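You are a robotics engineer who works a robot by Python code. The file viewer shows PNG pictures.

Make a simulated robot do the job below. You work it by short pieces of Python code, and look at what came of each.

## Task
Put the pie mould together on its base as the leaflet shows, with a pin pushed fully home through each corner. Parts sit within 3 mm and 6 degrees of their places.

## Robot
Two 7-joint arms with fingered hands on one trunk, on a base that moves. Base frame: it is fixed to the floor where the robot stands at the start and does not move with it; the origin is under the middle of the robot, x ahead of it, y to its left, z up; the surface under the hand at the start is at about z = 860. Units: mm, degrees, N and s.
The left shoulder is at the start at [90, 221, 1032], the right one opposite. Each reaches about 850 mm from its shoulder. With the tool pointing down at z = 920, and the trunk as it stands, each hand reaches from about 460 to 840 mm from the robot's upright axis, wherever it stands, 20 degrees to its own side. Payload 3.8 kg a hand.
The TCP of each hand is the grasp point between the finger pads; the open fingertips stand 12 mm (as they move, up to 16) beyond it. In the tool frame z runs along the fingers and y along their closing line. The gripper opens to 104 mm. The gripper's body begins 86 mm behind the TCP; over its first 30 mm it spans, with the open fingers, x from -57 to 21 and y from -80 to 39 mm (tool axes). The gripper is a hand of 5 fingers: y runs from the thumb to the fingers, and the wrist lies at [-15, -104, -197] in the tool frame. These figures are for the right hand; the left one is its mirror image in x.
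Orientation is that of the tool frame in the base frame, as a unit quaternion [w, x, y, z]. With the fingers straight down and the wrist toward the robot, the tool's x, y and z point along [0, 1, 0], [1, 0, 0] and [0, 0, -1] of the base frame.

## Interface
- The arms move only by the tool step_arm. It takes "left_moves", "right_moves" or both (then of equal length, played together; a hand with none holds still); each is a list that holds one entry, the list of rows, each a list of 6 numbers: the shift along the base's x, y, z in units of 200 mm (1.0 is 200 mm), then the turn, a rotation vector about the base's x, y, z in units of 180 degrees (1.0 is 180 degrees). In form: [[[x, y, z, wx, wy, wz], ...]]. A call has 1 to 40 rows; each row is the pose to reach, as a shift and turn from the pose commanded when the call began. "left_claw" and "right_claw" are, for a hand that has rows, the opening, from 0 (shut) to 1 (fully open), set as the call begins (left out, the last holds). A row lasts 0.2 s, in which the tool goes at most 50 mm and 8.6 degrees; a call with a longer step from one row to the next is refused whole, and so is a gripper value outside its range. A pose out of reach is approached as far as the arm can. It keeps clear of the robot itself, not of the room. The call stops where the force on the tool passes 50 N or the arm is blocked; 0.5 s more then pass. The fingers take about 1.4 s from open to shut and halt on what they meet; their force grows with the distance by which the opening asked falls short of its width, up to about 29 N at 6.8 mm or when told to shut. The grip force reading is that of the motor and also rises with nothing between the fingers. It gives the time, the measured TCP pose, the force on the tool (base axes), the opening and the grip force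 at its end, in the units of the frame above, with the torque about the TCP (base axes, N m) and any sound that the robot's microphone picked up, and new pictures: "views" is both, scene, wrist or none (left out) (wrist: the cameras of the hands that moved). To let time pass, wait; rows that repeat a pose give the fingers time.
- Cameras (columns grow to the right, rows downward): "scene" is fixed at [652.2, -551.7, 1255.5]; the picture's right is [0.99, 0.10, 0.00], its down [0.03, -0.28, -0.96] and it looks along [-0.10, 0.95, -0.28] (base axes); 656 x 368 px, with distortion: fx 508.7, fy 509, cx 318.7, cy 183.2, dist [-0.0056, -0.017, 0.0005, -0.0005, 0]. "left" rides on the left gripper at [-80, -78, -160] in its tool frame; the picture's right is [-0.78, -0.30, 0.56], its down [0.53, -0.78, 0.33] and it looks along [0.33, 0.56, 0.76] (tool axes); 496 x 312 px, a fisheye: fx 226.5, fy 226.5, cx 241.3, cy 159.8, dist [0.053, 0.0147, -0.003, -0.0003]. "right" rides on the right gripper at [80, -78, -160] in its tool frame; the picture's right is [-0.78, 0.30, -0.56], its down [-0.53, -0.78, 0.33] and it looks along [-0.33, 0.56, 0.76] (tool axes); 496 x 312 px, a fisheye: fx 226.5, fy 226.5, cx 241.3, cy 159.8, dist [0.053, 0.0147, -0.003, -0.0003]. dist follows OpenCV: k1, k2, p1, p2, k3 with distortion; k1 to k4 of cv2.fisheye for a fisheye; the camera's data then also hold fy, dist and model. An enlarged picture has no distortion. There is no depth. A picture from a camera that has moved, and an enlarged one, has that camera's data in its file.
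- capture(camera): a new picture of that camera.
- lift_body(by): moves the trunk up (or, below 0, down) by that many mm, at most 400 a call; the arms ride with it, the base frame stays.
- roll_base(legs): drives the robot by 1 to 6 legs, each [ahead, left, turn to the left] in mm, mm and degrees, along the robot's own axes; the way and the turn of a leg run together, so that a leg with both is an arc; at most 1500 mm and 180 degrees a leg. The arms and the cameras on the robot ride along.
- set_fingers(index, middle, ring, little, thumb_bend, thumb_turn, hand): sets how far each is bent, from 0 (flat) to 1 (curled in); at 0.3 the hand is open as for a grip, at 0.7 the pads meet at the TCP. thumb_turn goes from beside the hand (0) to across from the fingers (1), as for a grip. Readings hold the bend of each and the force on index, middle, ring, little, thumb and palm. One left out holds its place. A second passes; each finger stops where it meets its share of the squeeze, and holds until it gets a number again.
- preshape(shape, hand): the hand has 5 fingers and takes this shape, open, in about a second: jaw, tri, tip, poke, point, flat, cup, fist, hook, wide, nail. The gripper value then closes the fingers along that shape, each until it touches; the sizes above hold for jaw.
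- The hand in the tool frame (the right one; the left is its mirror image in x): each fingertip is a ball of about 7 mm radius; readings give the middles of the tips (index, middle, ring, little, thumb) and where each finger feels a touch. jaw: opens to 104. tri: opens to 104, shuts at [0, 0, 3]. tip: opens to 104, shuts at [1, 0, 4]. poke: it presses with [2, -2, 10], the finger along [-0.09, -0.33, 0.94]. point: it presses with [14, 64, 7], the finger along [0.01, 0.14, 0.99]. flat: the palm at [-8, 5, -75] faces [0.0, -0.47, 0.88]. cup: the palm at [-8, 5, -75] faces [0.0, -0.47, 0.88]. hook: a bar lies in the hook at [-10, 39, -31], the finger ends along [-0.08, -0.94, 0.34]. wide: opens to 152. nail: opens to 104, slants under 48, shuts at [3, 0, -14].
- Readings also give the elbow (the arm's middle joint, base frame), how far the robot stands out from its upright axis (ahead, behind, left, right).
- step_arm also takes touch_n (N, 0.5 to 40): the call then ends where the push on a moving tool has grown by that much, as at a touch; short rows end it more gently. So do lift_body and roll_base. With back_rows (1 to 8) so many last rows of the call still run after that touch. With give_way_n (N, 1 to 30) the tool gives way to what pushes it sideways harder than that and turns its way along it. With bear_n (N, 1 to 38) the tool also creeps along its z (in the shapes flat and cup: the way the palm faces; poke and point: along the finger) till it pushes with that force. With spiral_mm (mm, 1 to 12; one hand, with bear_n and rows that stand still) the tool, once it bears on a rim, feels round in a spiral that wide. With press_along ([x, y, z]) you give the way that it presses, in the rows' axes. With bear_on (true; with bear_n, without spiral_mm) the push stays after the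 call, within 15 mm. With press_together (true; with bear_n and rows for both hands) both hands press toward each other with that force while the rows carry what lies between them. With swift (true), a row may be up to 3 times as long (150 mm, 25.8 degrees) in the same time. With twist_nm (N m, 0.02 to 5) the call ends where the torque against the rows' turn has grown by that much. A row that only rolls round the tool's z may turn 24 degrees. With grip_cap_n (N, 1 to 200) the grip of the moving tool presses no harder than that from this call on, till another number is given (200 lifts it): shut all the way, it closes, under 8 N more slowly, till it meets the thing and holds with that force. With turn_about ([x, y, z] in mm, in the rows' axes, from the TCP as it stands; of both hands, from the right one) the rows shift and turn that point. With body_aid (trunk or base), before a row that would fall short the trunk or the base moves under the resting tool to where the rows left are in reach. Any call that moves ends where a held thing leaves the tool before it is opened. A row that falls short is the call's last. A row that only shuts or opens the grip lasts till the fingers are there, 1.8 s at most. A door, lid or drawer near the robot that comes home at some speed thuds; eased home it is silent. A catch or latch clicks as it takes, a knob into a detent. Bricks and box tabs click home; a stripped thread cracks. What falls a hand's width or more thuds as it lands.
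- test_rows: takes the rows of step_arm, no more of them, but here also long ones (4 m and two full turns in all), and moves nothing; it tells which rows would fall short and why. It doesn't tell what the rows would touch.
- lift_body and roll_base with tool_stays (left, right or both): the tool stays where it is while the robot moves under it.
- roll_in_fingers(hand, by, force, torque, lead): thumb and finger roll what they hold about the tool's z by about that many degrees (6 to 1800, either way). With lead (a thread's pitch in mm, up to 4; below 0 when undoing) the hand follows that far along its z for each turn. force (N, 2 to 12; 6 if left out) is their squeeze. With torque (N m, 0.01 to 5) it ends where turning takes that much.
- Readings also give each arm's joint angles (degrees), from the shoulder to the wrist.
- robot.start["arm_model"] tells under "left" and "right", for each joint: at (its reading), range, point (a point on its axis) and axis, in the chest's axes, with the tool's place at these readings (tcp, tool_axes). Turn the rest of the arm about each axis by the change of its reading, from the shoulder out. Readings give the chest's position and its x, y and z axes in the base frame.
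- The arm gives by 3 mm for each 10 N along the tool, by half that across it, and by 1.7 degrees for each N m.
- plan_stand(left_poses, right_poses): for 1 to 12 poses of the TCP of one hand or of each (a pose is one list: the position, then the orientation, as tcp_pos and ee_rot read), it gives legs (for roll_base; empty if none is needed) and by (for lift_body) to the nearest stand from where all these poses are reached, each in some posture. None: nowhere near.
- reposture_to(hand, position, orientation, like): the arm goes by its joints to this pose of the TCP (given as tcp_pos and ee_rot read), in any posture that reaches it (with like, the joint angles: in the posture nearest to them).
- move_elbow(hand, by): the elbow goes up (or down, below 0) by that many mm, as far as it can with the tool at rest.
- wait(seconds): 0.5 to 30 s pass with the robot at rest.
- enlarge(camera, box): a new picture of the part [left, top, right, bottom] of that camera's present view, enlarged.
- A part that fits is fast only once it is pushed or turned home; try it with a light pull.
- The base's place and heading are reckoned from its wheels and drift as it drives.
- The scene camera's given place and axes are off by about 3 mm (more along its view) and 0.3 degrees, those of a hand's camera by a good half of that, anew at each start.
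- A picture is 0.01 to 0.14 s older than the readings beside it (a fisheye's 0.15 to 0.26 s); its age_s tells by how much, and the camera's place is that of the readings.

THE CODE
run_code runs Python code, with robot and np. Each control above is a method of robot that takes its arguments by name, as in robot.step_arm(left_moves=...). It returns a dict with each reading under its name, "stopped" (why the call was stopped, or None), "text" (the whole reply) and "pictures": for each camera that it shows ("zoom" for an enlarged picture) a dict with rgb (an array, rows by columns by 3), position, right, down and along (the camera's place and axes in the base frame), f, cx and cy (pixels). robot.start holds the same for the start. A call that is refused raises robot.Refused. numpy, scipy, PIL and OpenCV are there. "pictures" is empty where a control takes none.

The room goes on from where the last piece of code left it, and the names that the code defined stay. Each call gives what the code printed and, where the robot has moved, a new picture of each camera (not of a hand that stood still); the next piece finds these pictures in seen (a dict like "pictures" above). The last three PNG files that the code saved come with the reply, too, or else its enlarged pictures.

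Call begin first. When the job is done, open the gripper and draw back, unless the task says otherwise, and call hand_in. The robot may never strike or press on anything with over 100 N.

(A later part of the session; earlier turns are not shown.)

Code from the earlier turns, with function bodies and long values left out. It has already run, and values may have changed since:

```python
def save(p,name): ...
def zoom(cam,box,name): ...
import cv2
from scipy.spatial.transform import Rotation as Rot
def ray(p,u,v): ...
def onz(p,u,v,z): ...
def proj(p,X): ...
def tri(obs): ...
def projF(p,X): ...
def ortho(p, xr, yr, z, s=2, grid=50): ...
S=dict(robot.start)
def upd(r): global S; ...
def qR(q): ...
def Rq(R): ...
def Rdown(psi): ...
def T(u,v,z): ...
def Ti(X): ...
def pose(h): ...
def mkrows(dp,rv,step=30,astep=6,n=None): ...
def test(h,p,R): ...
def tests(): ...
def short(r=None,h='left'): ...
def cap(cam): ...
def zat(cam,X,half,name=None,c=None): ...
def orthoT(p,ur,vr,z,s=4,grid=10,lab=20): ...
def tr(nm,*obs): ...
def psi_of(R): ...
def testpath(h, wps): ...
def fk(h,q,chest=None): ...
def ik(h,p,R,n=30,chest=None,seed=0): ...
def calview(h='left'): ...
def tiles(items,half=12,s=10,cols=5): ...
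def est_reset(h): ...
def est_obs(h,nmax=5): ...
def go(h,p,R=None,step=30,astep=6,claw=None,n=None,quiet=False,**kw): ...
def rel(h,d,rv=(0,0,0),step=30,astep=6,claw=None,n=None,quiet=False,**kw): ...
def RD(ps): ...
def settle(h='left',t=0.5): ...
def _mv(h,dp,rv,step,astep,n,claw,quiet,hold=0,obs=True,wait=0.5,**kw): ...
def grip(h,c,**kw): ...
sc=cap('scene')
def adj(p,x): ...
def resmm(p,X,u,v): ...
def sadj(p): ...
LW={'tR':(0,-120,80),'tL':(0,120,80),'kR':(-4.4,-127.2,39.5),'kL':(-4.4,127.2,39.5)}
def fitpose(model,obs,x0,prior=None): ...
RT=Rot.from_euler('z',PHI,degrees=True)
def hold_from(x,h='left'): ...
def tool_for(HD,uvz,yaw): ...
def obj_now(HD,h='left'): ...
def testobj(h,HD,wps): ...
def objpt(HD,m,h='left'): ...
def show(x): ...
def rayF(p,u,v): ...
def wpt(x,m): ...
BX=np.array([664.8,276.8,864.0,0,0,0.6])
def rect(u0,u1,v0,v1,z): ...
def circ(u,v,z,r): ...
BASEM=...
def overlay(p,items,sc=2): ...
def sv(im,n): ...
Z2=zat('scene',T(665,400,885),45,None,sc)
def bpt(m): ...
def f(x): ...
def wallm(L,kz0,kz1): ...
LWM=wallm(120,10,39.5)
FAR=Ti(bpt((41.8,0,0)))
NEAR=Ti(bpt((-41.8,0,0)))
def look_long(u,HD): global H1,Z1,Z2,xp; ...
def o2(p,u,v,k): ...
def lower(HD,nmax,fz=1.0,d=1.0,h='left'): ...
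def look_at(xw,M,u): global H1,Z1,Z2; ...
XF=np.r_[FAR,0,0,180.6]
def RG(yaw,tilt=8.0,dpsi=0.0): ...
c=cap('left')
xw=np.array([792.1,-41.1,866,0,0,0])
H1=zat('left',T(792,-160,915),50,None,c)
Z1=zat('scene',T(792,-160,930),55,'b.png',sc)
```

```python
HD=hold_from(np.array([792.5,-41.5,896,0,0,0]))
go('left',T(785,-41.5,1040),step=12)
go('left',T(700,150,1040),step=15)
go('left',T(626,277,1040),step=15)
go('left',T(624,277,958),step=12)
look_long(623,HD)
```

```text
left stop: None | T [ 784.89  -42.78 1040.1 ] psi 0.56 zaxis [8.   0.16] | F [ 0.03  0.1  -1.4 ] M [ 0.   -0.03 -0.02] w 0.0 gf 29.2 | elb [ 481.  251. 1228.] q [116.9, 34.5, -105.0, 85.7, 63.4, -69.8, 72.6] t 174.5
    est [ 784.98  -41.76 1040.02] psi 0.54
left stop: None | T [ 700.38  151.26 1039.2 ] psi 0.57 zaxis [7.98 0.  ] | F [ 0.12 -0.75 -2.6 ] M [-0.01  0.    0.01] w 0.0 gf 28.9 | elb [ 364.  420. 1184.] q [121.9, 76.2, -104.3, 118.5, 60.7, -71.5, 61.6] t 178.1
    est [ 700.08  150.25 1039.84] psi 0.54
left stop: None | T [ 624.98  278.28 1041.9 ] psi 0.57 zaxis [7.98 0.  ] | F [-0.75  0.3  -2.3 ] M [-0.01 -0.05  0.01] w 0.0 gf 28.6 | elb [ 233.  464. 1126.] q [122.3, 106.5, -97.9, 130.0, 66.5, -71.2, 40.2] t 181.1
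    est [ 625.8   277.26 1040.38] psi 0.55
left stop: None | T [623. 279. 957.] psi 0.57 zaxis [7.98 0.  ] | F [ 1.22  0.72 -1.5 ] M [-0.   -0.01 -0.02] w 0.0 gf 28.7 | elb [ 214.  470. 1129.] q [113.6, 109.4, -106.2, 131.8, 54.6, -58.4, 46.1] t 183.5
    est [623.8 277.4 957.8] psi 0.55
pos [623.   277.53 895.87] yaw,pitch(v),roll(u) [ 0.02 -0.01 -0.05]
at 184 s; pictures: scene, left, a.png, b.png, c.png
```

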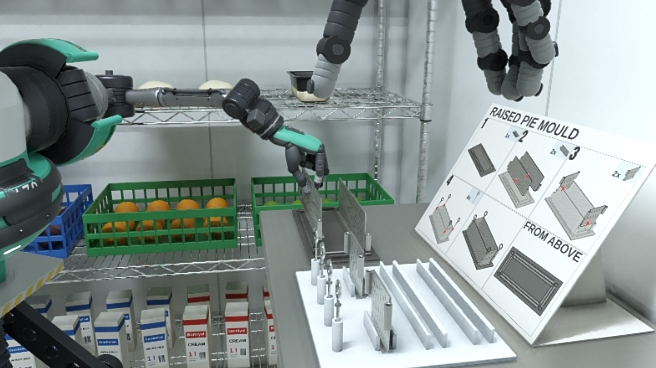

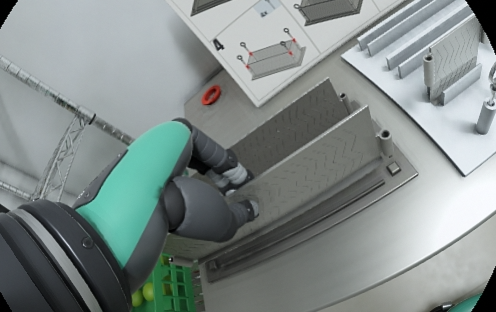

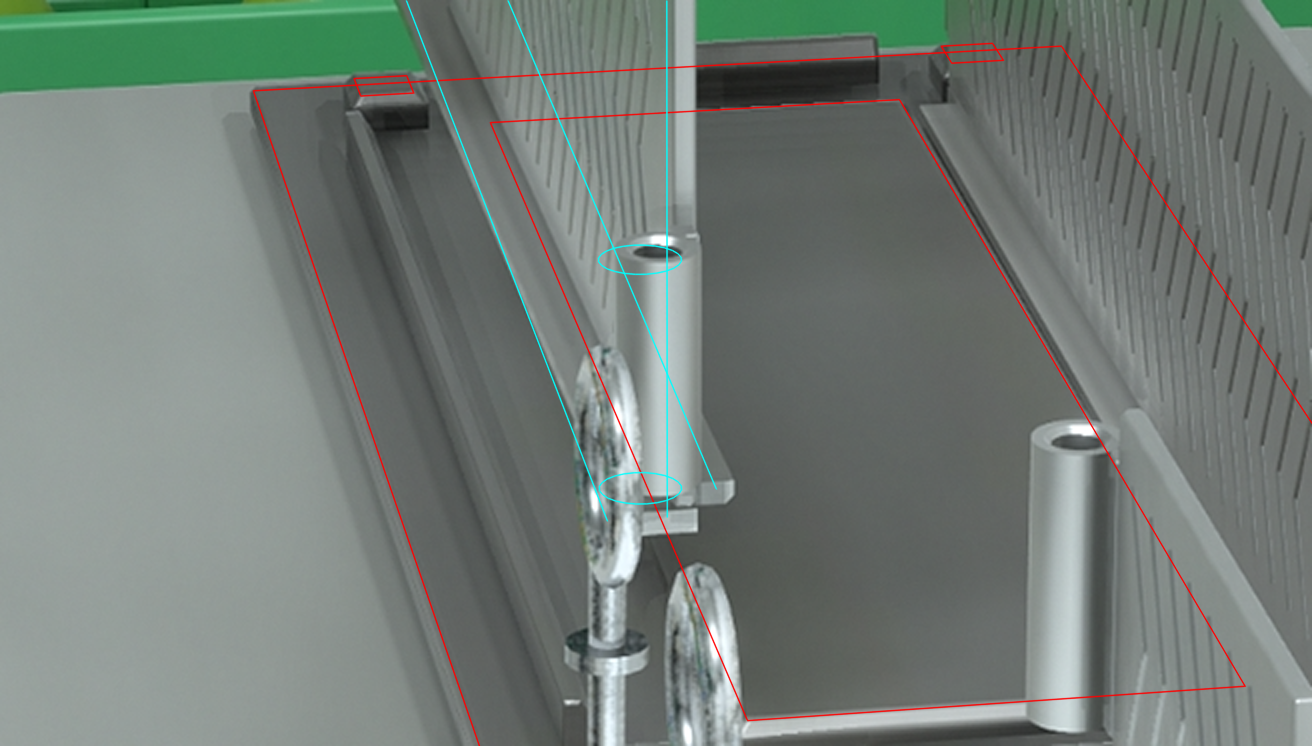

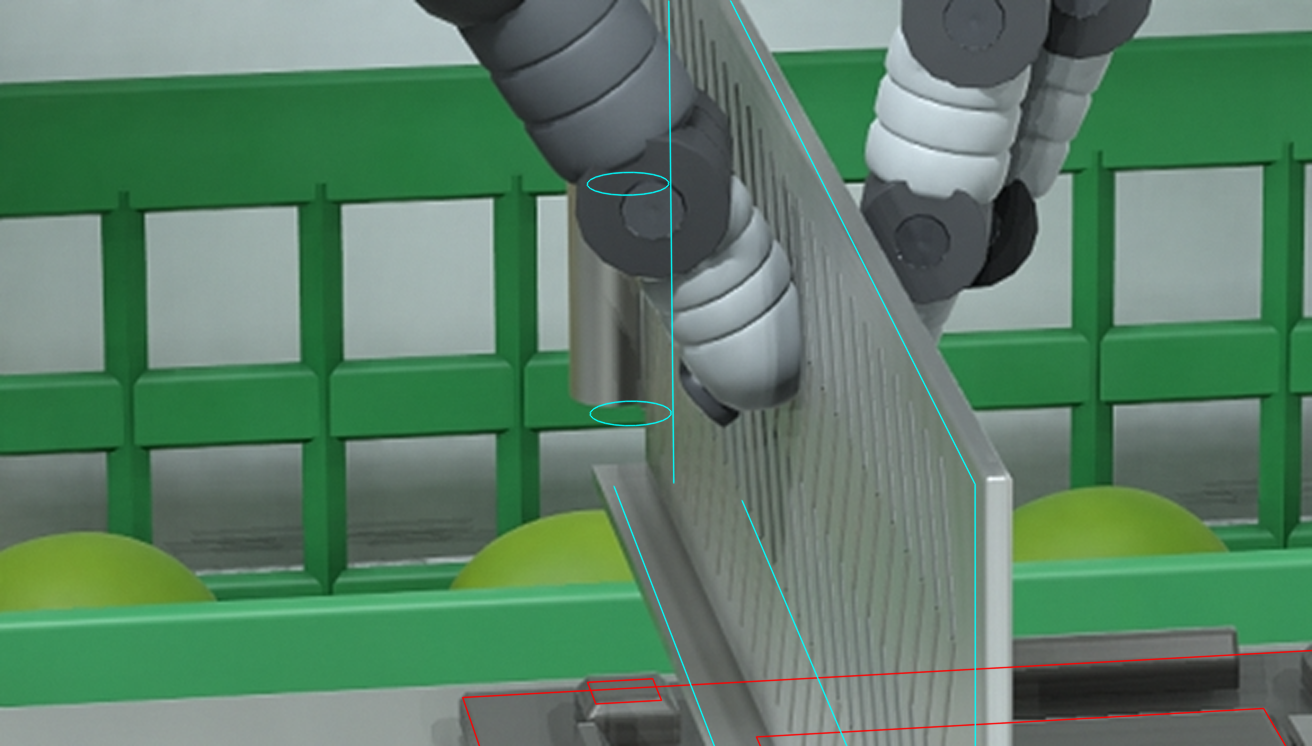

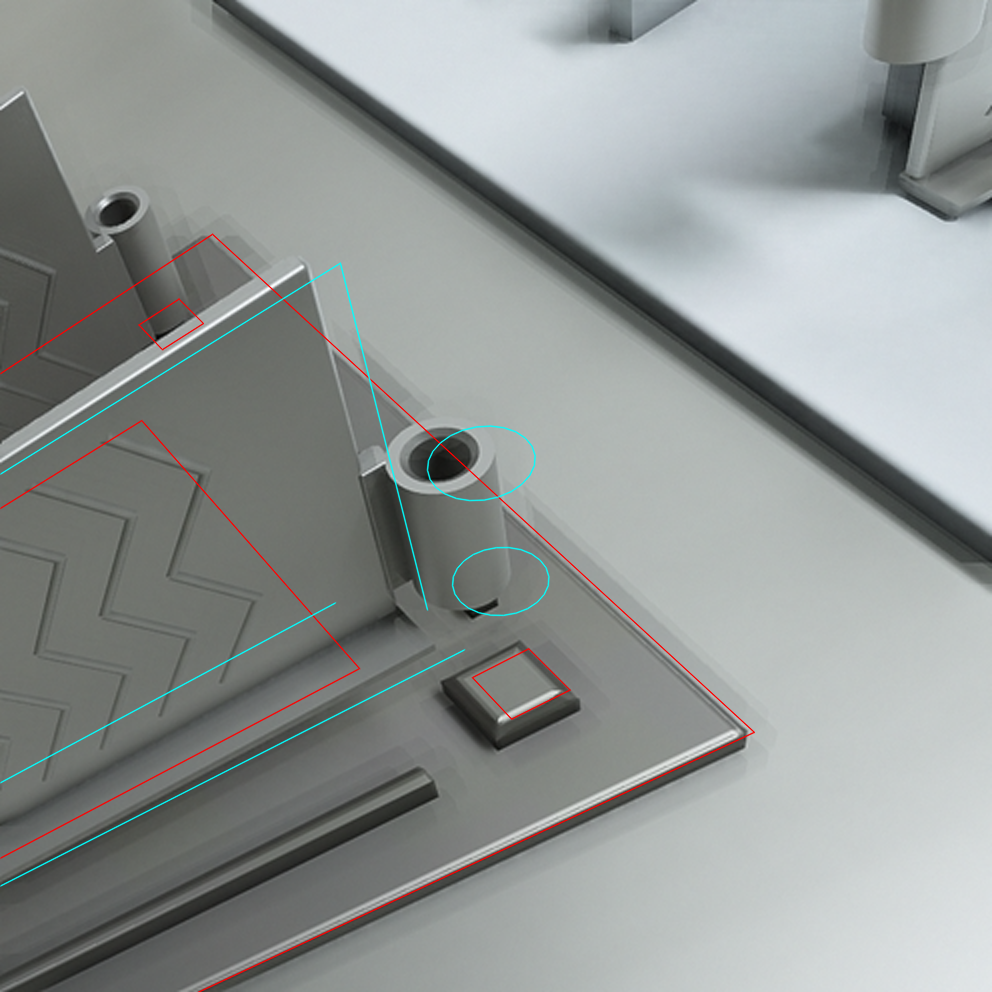

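```python
def anchor(p,u2,v2,X):
    o,d=ray(p,u2/2-.25,v2/2-.25); e=np.array(X)-o; e=e-d*(e@d); q=dict(p); q['position']=o+e; print('anchor shift',Ti(e)); return q
PNR=bpt((-46.25,-127,6));PFR=bpt((46.25,-127,6));PNL=bpt((-46.25,127,6));PFL=bpt((46.25,127,6))
Ha=anchor(H1,511,683,PNR)
x=fitpose(LW,[o2(Z1,658,249,'kR'),o2(Z1,734,481,'fiR'),o2(Z2,594,466,'foL'),o2(Z2,998,478,'tR'),o2(Ha,301,262,'tR'),o2(Ha,441,455,'kR'),o2(Ha,436,646,'foR')],xp); show(x)
HD=hold_from(x)
go('left',*tool_for(HD,NEAR+[0,0,20],0.6),step=4,astep=1)
go('left',*tool_for(HD,NEAR+[0,0,9],0.6),step=3,astep=1)
look_long(623,HD)
```

```text
anchor shift [-0.6  -0.83 -0.07]
pose [622.96 279.32 896.94   0.37   0.18   1.04] res [[-0.1, 0.5], [-0.6, -0.1], [0.0, 0.1], [-0.1, -0.1], [-0.0, -0.5], [0.2, 0.1], [-0.6, -0.4]]
pos [622.96 279.32 896.94] yaw,pitch(v),roll(u) [1.04 0.19 0.37]
left stop: None | T [623.86 274.34 945.2 ] psi 0.03 zaxis [ 8.23 -0.56] | F [ 0.62 -0.78 -1.4 ] M [-0.03 -0.02 -0.02] w 0.0 gf 29.2 | elb [ 214.  470. 1129.] q [112.5, 109.3, -107.7, 131.6, 52.8, -55.8, 47.3] t 185.2
    est [623.68 274.73 944.94] psi 0.14
left stop: None | T [623.27 273.66 935.5 ] psi 0.03 zaxis [ 8.17 -0.47] | F [ 0.29  0.34 -1.8 ] M [ 0.01  0.03 -0.01] w 0.0 gf 29.2 | elb [ 214.  466. 1127.] q [111.5, 109.3, -109.0, 131.6, 50.8, -54.2, 48.7] t 186.8
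    est [623.56 274.59 934.2 ] psi 0.13
pos [622.93 276.11 873.32] yaw,pitch(v),roll(u) [ 0.57 -0.   -0.02]
at 187 s; pictures: scene, left, a.png, b.png, c.png
```

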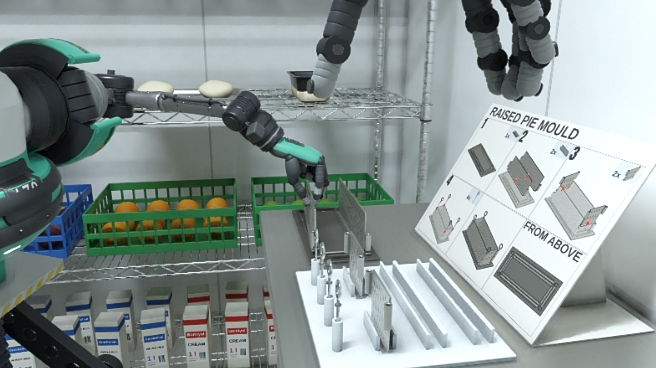

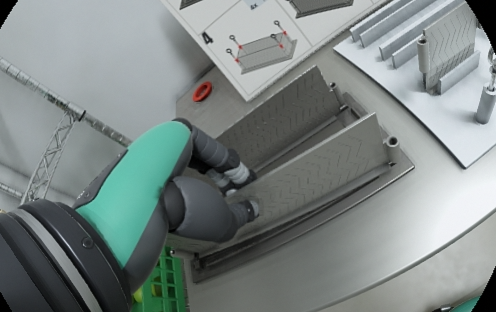

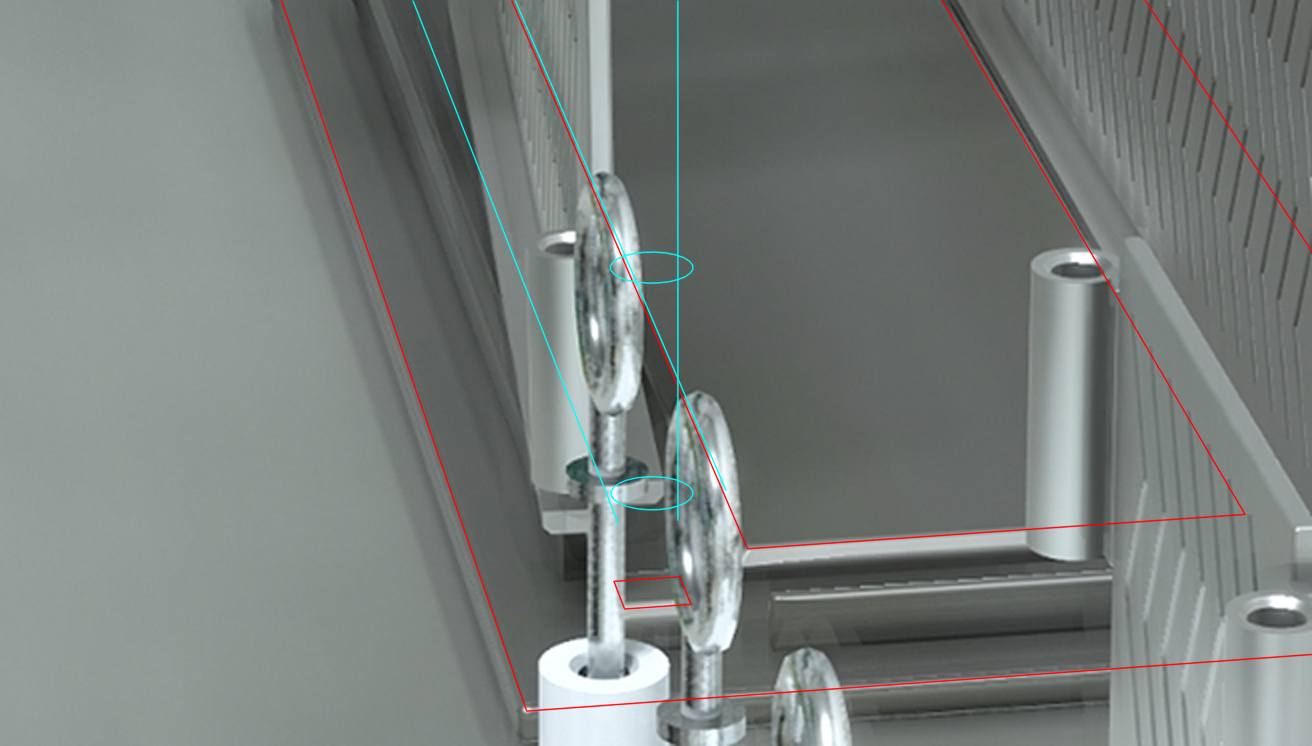

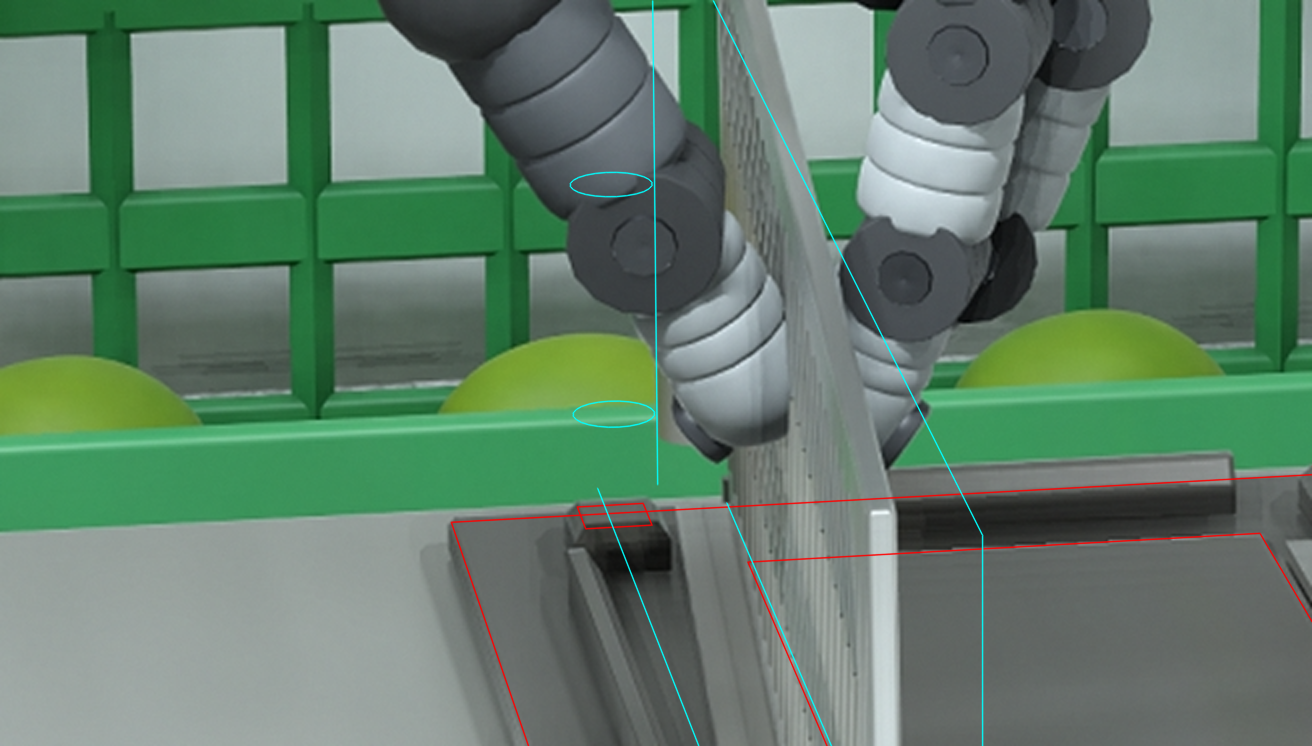

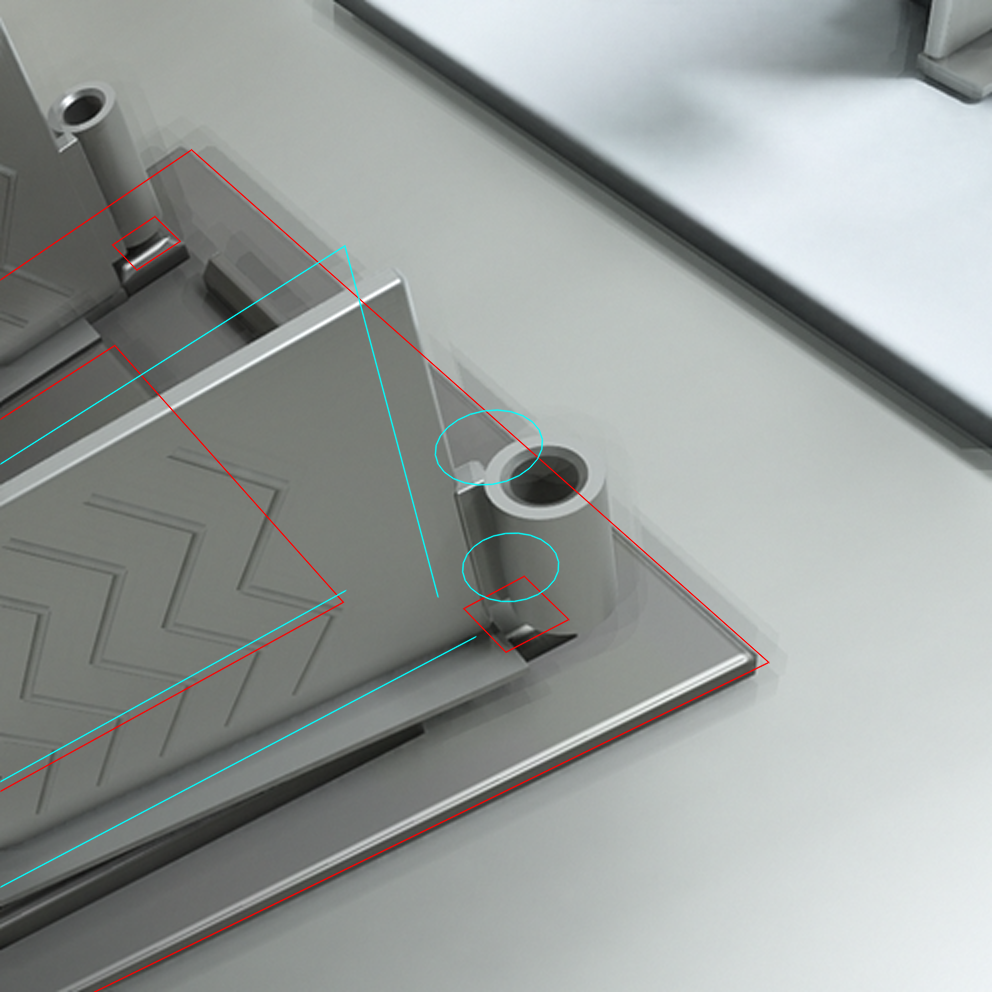

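```python
print(S['left_fingertips'],S['left_finger forces'],S['left_bend'])
xq=fitpose(LW,[o2(Z1,567,246,'kR'),o2(Z1,544,512,'foR'),o2(Z2,676,511,'foL'),o2(Z2,883,512,'tR'),o2(H1,398,274,'tR'),o2(H1,546,477,'kR'),o2(H1,528,659,'foR')],xp); show(xq)
ims=[]
for i in range(4):
    settle(t=1.0); print(S['left_fingertips'][:2],S['left_fingertips'][4],S['left_finger forces'],S['left_gripper_width'],Ti(S['left_force']),Ti(S['left_moment']))
    ims.append(zoom('left',[355,100,425,170],'t.png')['rgb'])
sv(np.hstack([cv2.resize(i,(330,330)) for i in ims]),'a.png')
```

```text
[[-9.7, 4.0, 4.1], [8.5, 4.9, 4.4], [25.0, -3.8, -65.8], [36.9, -4.9, -70.3], [-0.2, -6.7, 1.9]] [13.2, 14.0, 0.0, 0.1, 27.2, 0.0] [0.71, 0.71, 1.0, 1.0, 0.7, 1.0]
pose [623.43 273.73 873.68  -1.53  -0.69  -3.7 ] res [[0.9, 0.0], [0.9, -0.5], [0.0, 0.0], [0.3, -0.6], [0.2, 0.4], [0.6, 0.5], [0.3, 1.1]]
pos [623.43 273.73 873.68] yaw,pitch(v),roll(u) [-3.71 -0.64 -1.56]
[[-9.7, 4.0, 4.1], [9.6, 4.6, 3.5]] [-0.2, -6.7, 1.9] [13.5, 13.9, 0.0, 0.0, 27.4, 0.0] 0.0 [ 0.9   0.28 -1.2 ] [ 0.02 -0.03 -0.03]
[[-9.6, 5.1, 3.6], [8.7, 4.4, 3.3]] [-0.2, -6.7, 1.9] [13.0, 12.9, 0.1, 0.0, 25.9, 0.1] 0.0 [ 0.05  0.19 -2.6 ] [0.   0.01 0.03]
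[[-7.7, 4.4, 3.4], [8.7, 4.4, 3.3]] [-0.2, -6.7, 1.9] [13.2, 12.7, 0.0, 0.0, 25.8, 0.1] 0.0 [ 0.6  -0.88 -2.3 ] [-0.01 -0.02 -0.03]
[[-7.7, 4.4, 3.4], [9.5, 4.8, 2.9]] [-0.2, -6.7, 1.9] [13.3, 13.2, 0.0, 0.0, 26.5, 0.1] 0.0 [-0.75 -0.12 -2.3 ] [ 0.   -0.03 -0.02]
at 191 s; pictures: scene, t.png, a.png
```

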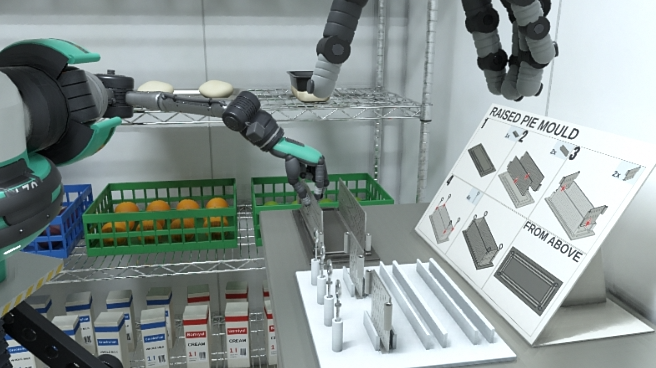

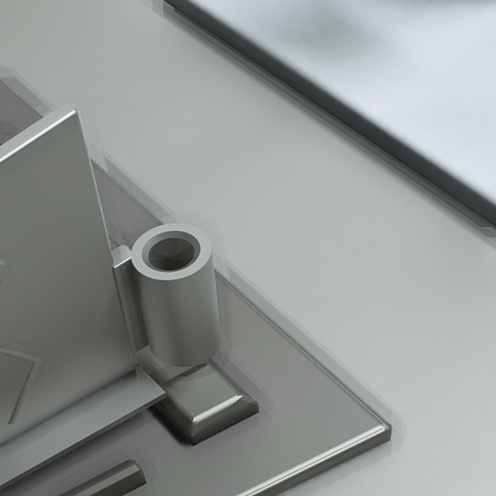

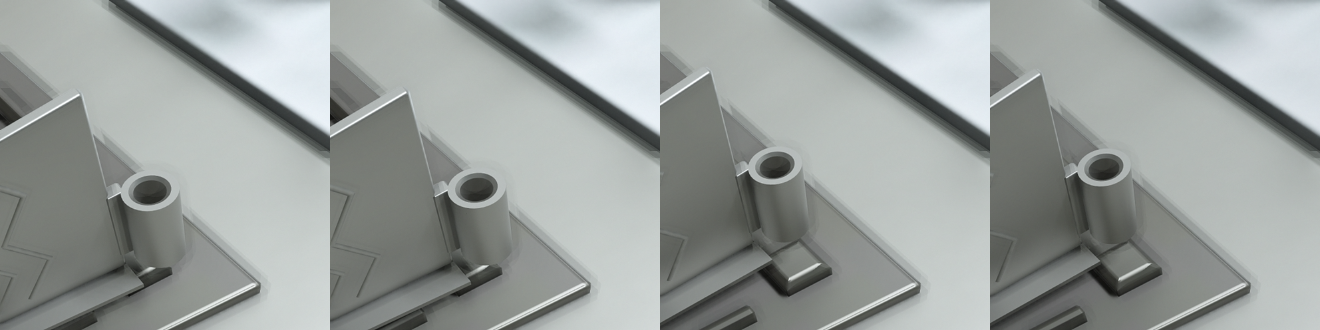

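```python
look_long(623,HD)
```

```text
pos [622.93 276.11 873.32] yaw,pitch(v),roll(u) [ 0.57 -0.   -0.02]
at 191 s; pictures: a.png, b.png, c.png
```

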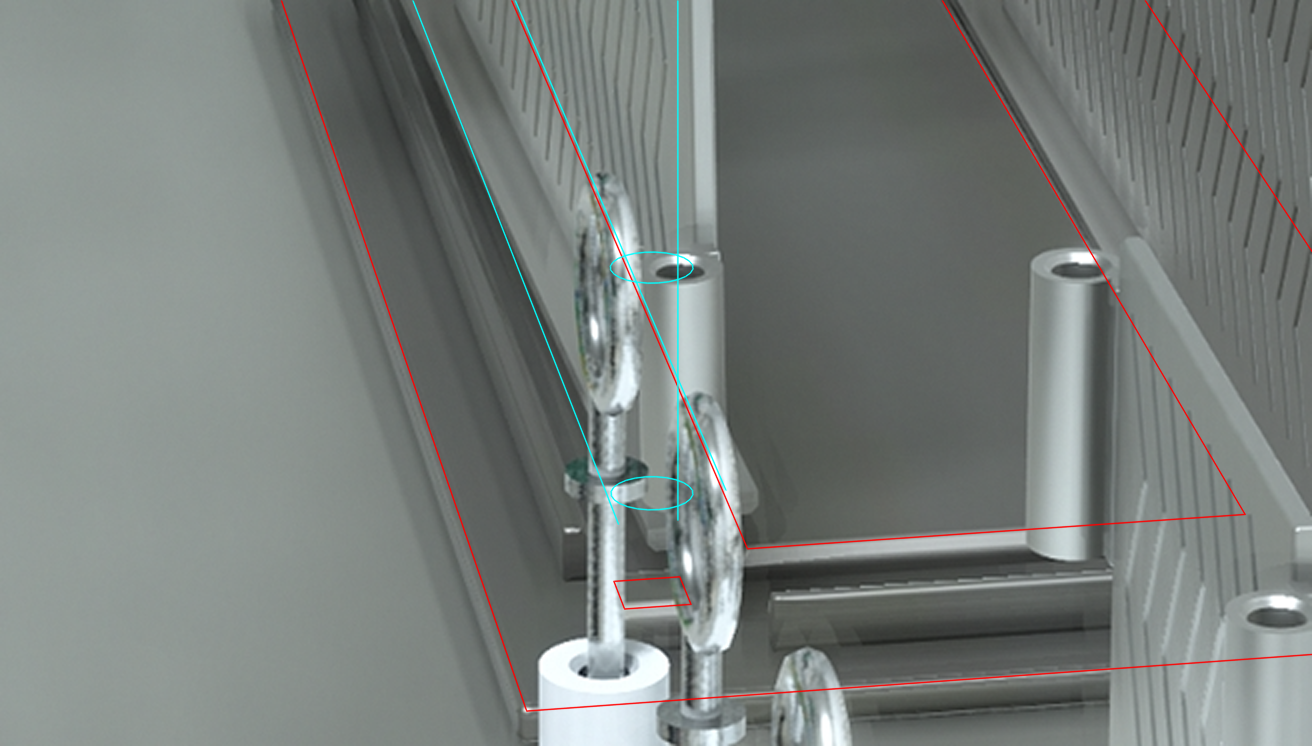

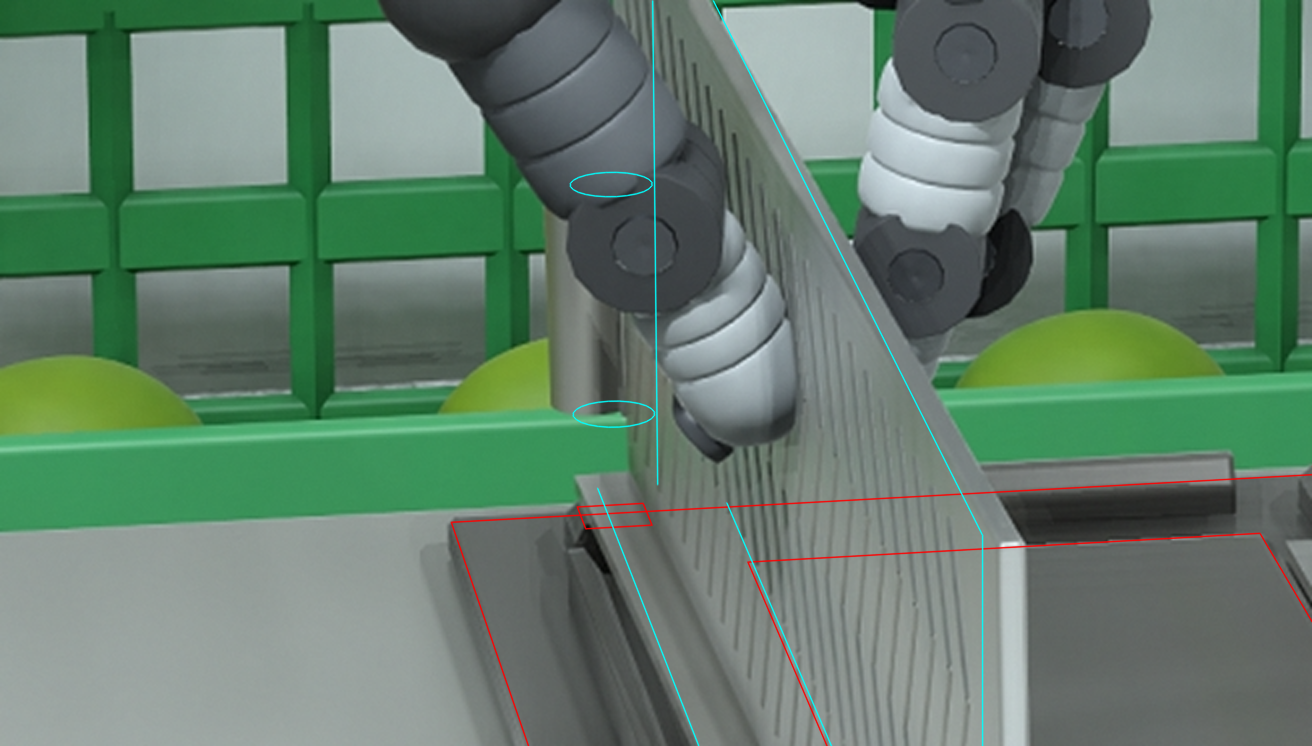

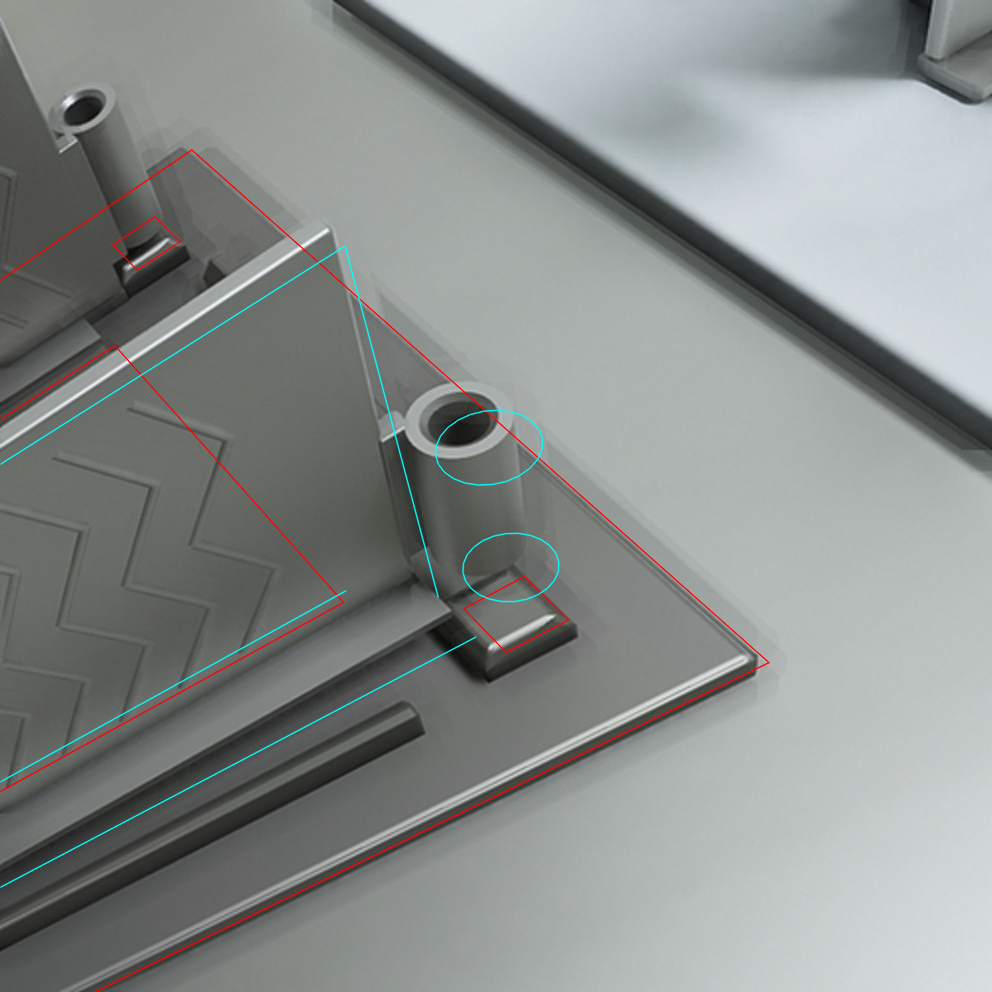

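```python
Ha=anchor(H1,505,612,PNR)
x=fitpose(LW,[o2(Z1,681,268,'kR'),o2(Z1,757,494,'fiR'),o2(Z2,577,477,'foL'),o2(Z2,1012,544,'tR'),o2(Ha,326,228,'tR'),o2(Ha,459,420,'kR'),o2(Ha,452,609,'foR')],xp); show(x)
HD=hold_from(x)
go('left',*tool_for(HD,NEAR+[0,0,8],0.6),step=3,astep=0.5,wait=0,obs=False)
look_long(623,HD)
```

```text
anchor shift [-0.75 -0.76 -0.17]
pose [623.8  275.66 874.     0.5   -1.01   2.17] res [[0.2, 0.5], [0.0, -0.5], [0.0, 0.2], [0.1, -0.3], [0.0, -0.3], [0.5, 0.3], [-0.3, 0.3]]
pos [623.8  275.66 874.  ] yaw,pitch(v),roll(u) [ 2.18 -1.    0.52]
left stop: None | T [624.65 275.79 931.2 ] psi -1.16 zaxis [ 7.19 -1.16] | F [-0.29  0.08 -1.3 ] M [0.01 0.02 0.06] w 0.0 gf 29.1 | elb [ 213.  469. 1128.] q [111.1, 109.1, -108.8, 130.3, 53.3, -53.2, 46.1] t 191.8
    est [623.8  275.82 932.2 ] psi -1.37
pos [623.   276.36 872.  ] yaw,pitch(v),roll(u) [ 0.6  0.  -0. ]
at 192 s; pictures: scene, a.png, b.png, c.png
```

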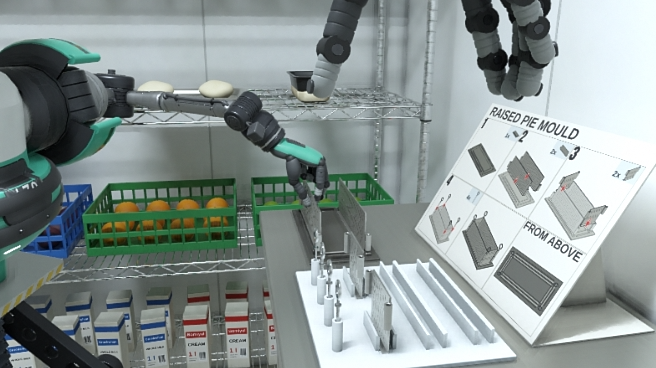

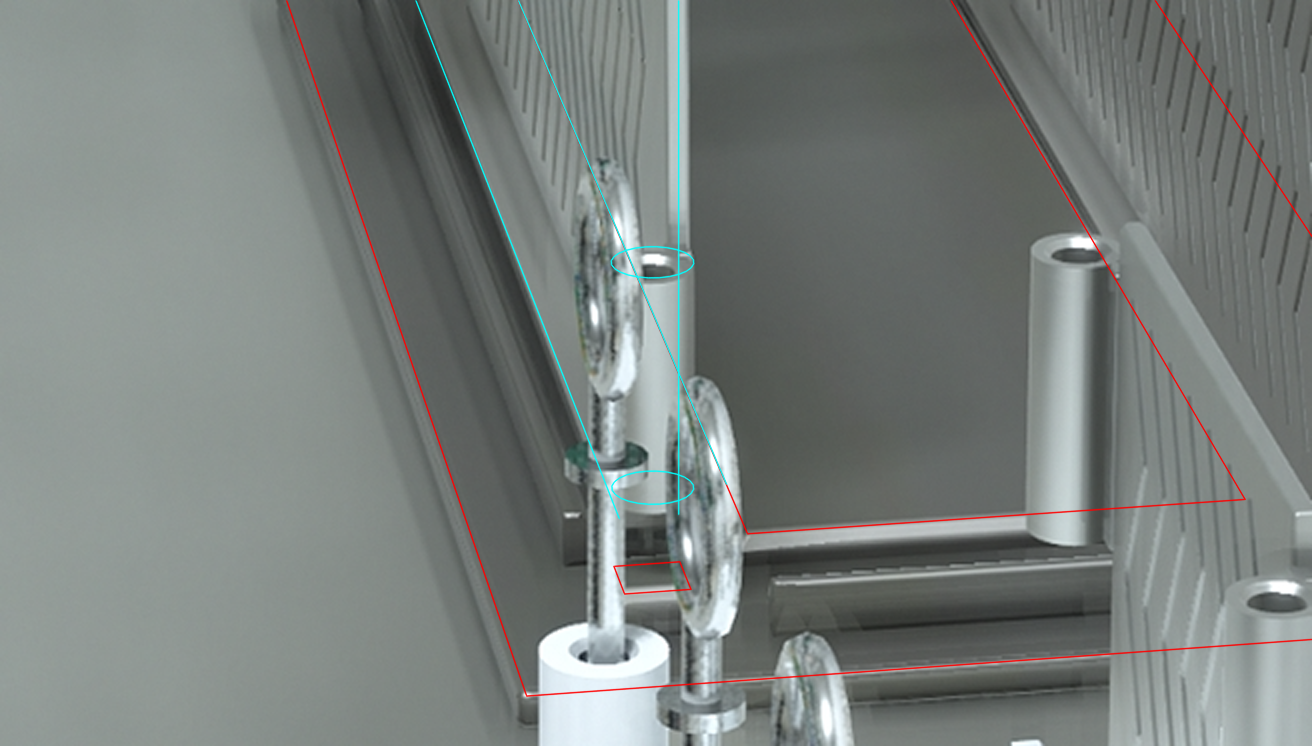

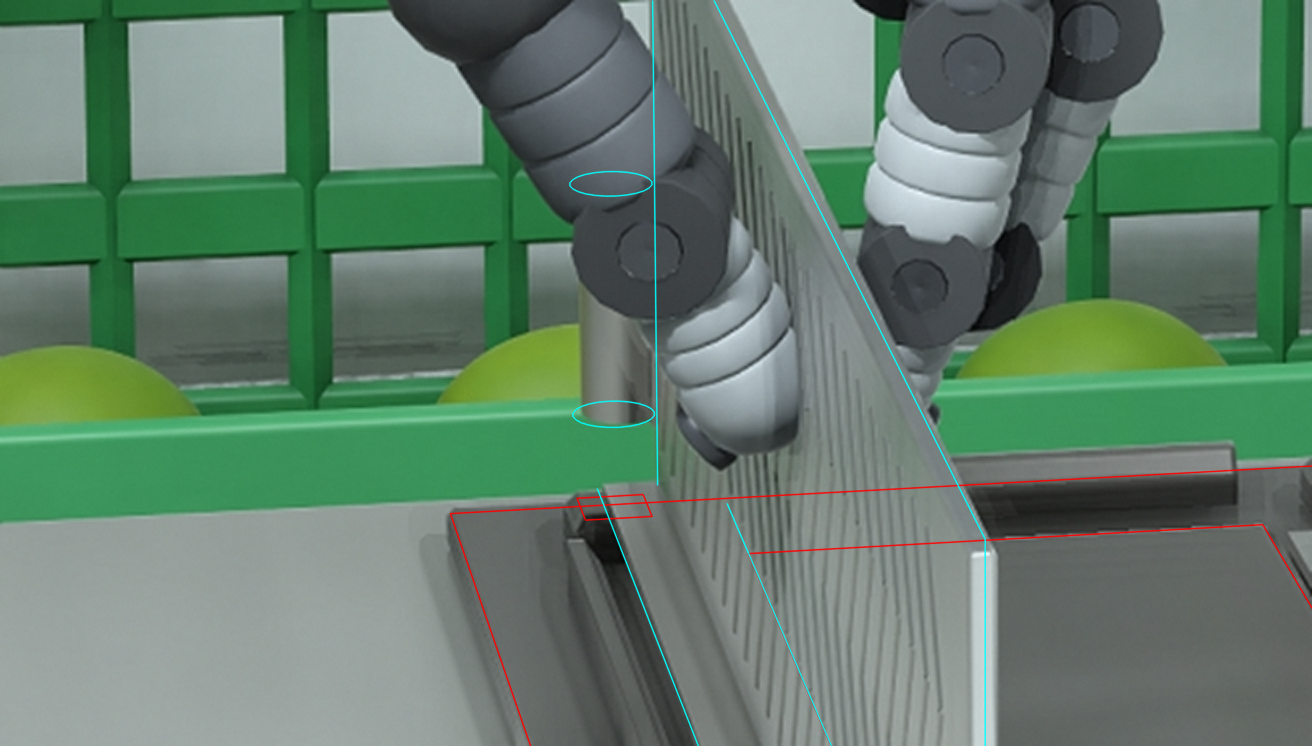

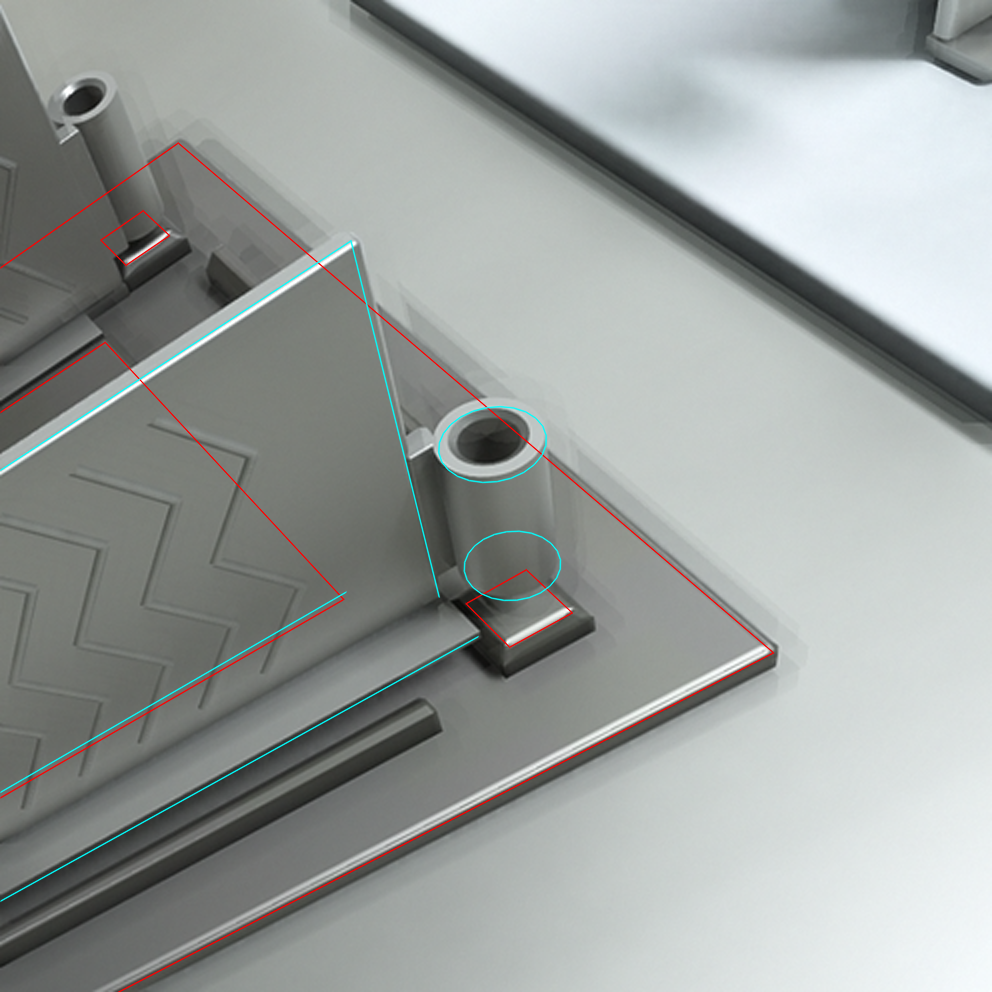

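```python
rel('left',(-0.3,0,-6),n=3,obs=False,wait=0)
lower(HD,5)
look_long(623,HD)
```

```text
left stop: None | T [623.41 275.8  925.5 ] psi -1.09 zaxis [ 7.35 -1.17] | F [ 0.17  0.27 -1.6 ] M [0.01 0.02 0.  ] w 0.0 gf 29.2 | elb [ 214.  468. 1128.] q [110.6, 109.2, -109.3, 130.3, 52.3, -52.3, 46.6] t 192.8
    est [623.5  275.82 926.2 ] psi -1.37
0 [622.7  276.36 865.  ] [-0.22 -0.46 -1.3 ] [-0.01  0.   -0.03] None
1 [622.7  276.36 864.  ] [-0.39 -0.31  2.3 ] [0.   0.01 0.  ] None
pos [622.7  276.36 864.  ] yaw,pitch(v),roll(u) [ 0.6  0.  -0. ]
at 195 s; pictures: scene, left, a.png, b.png, c.png
```

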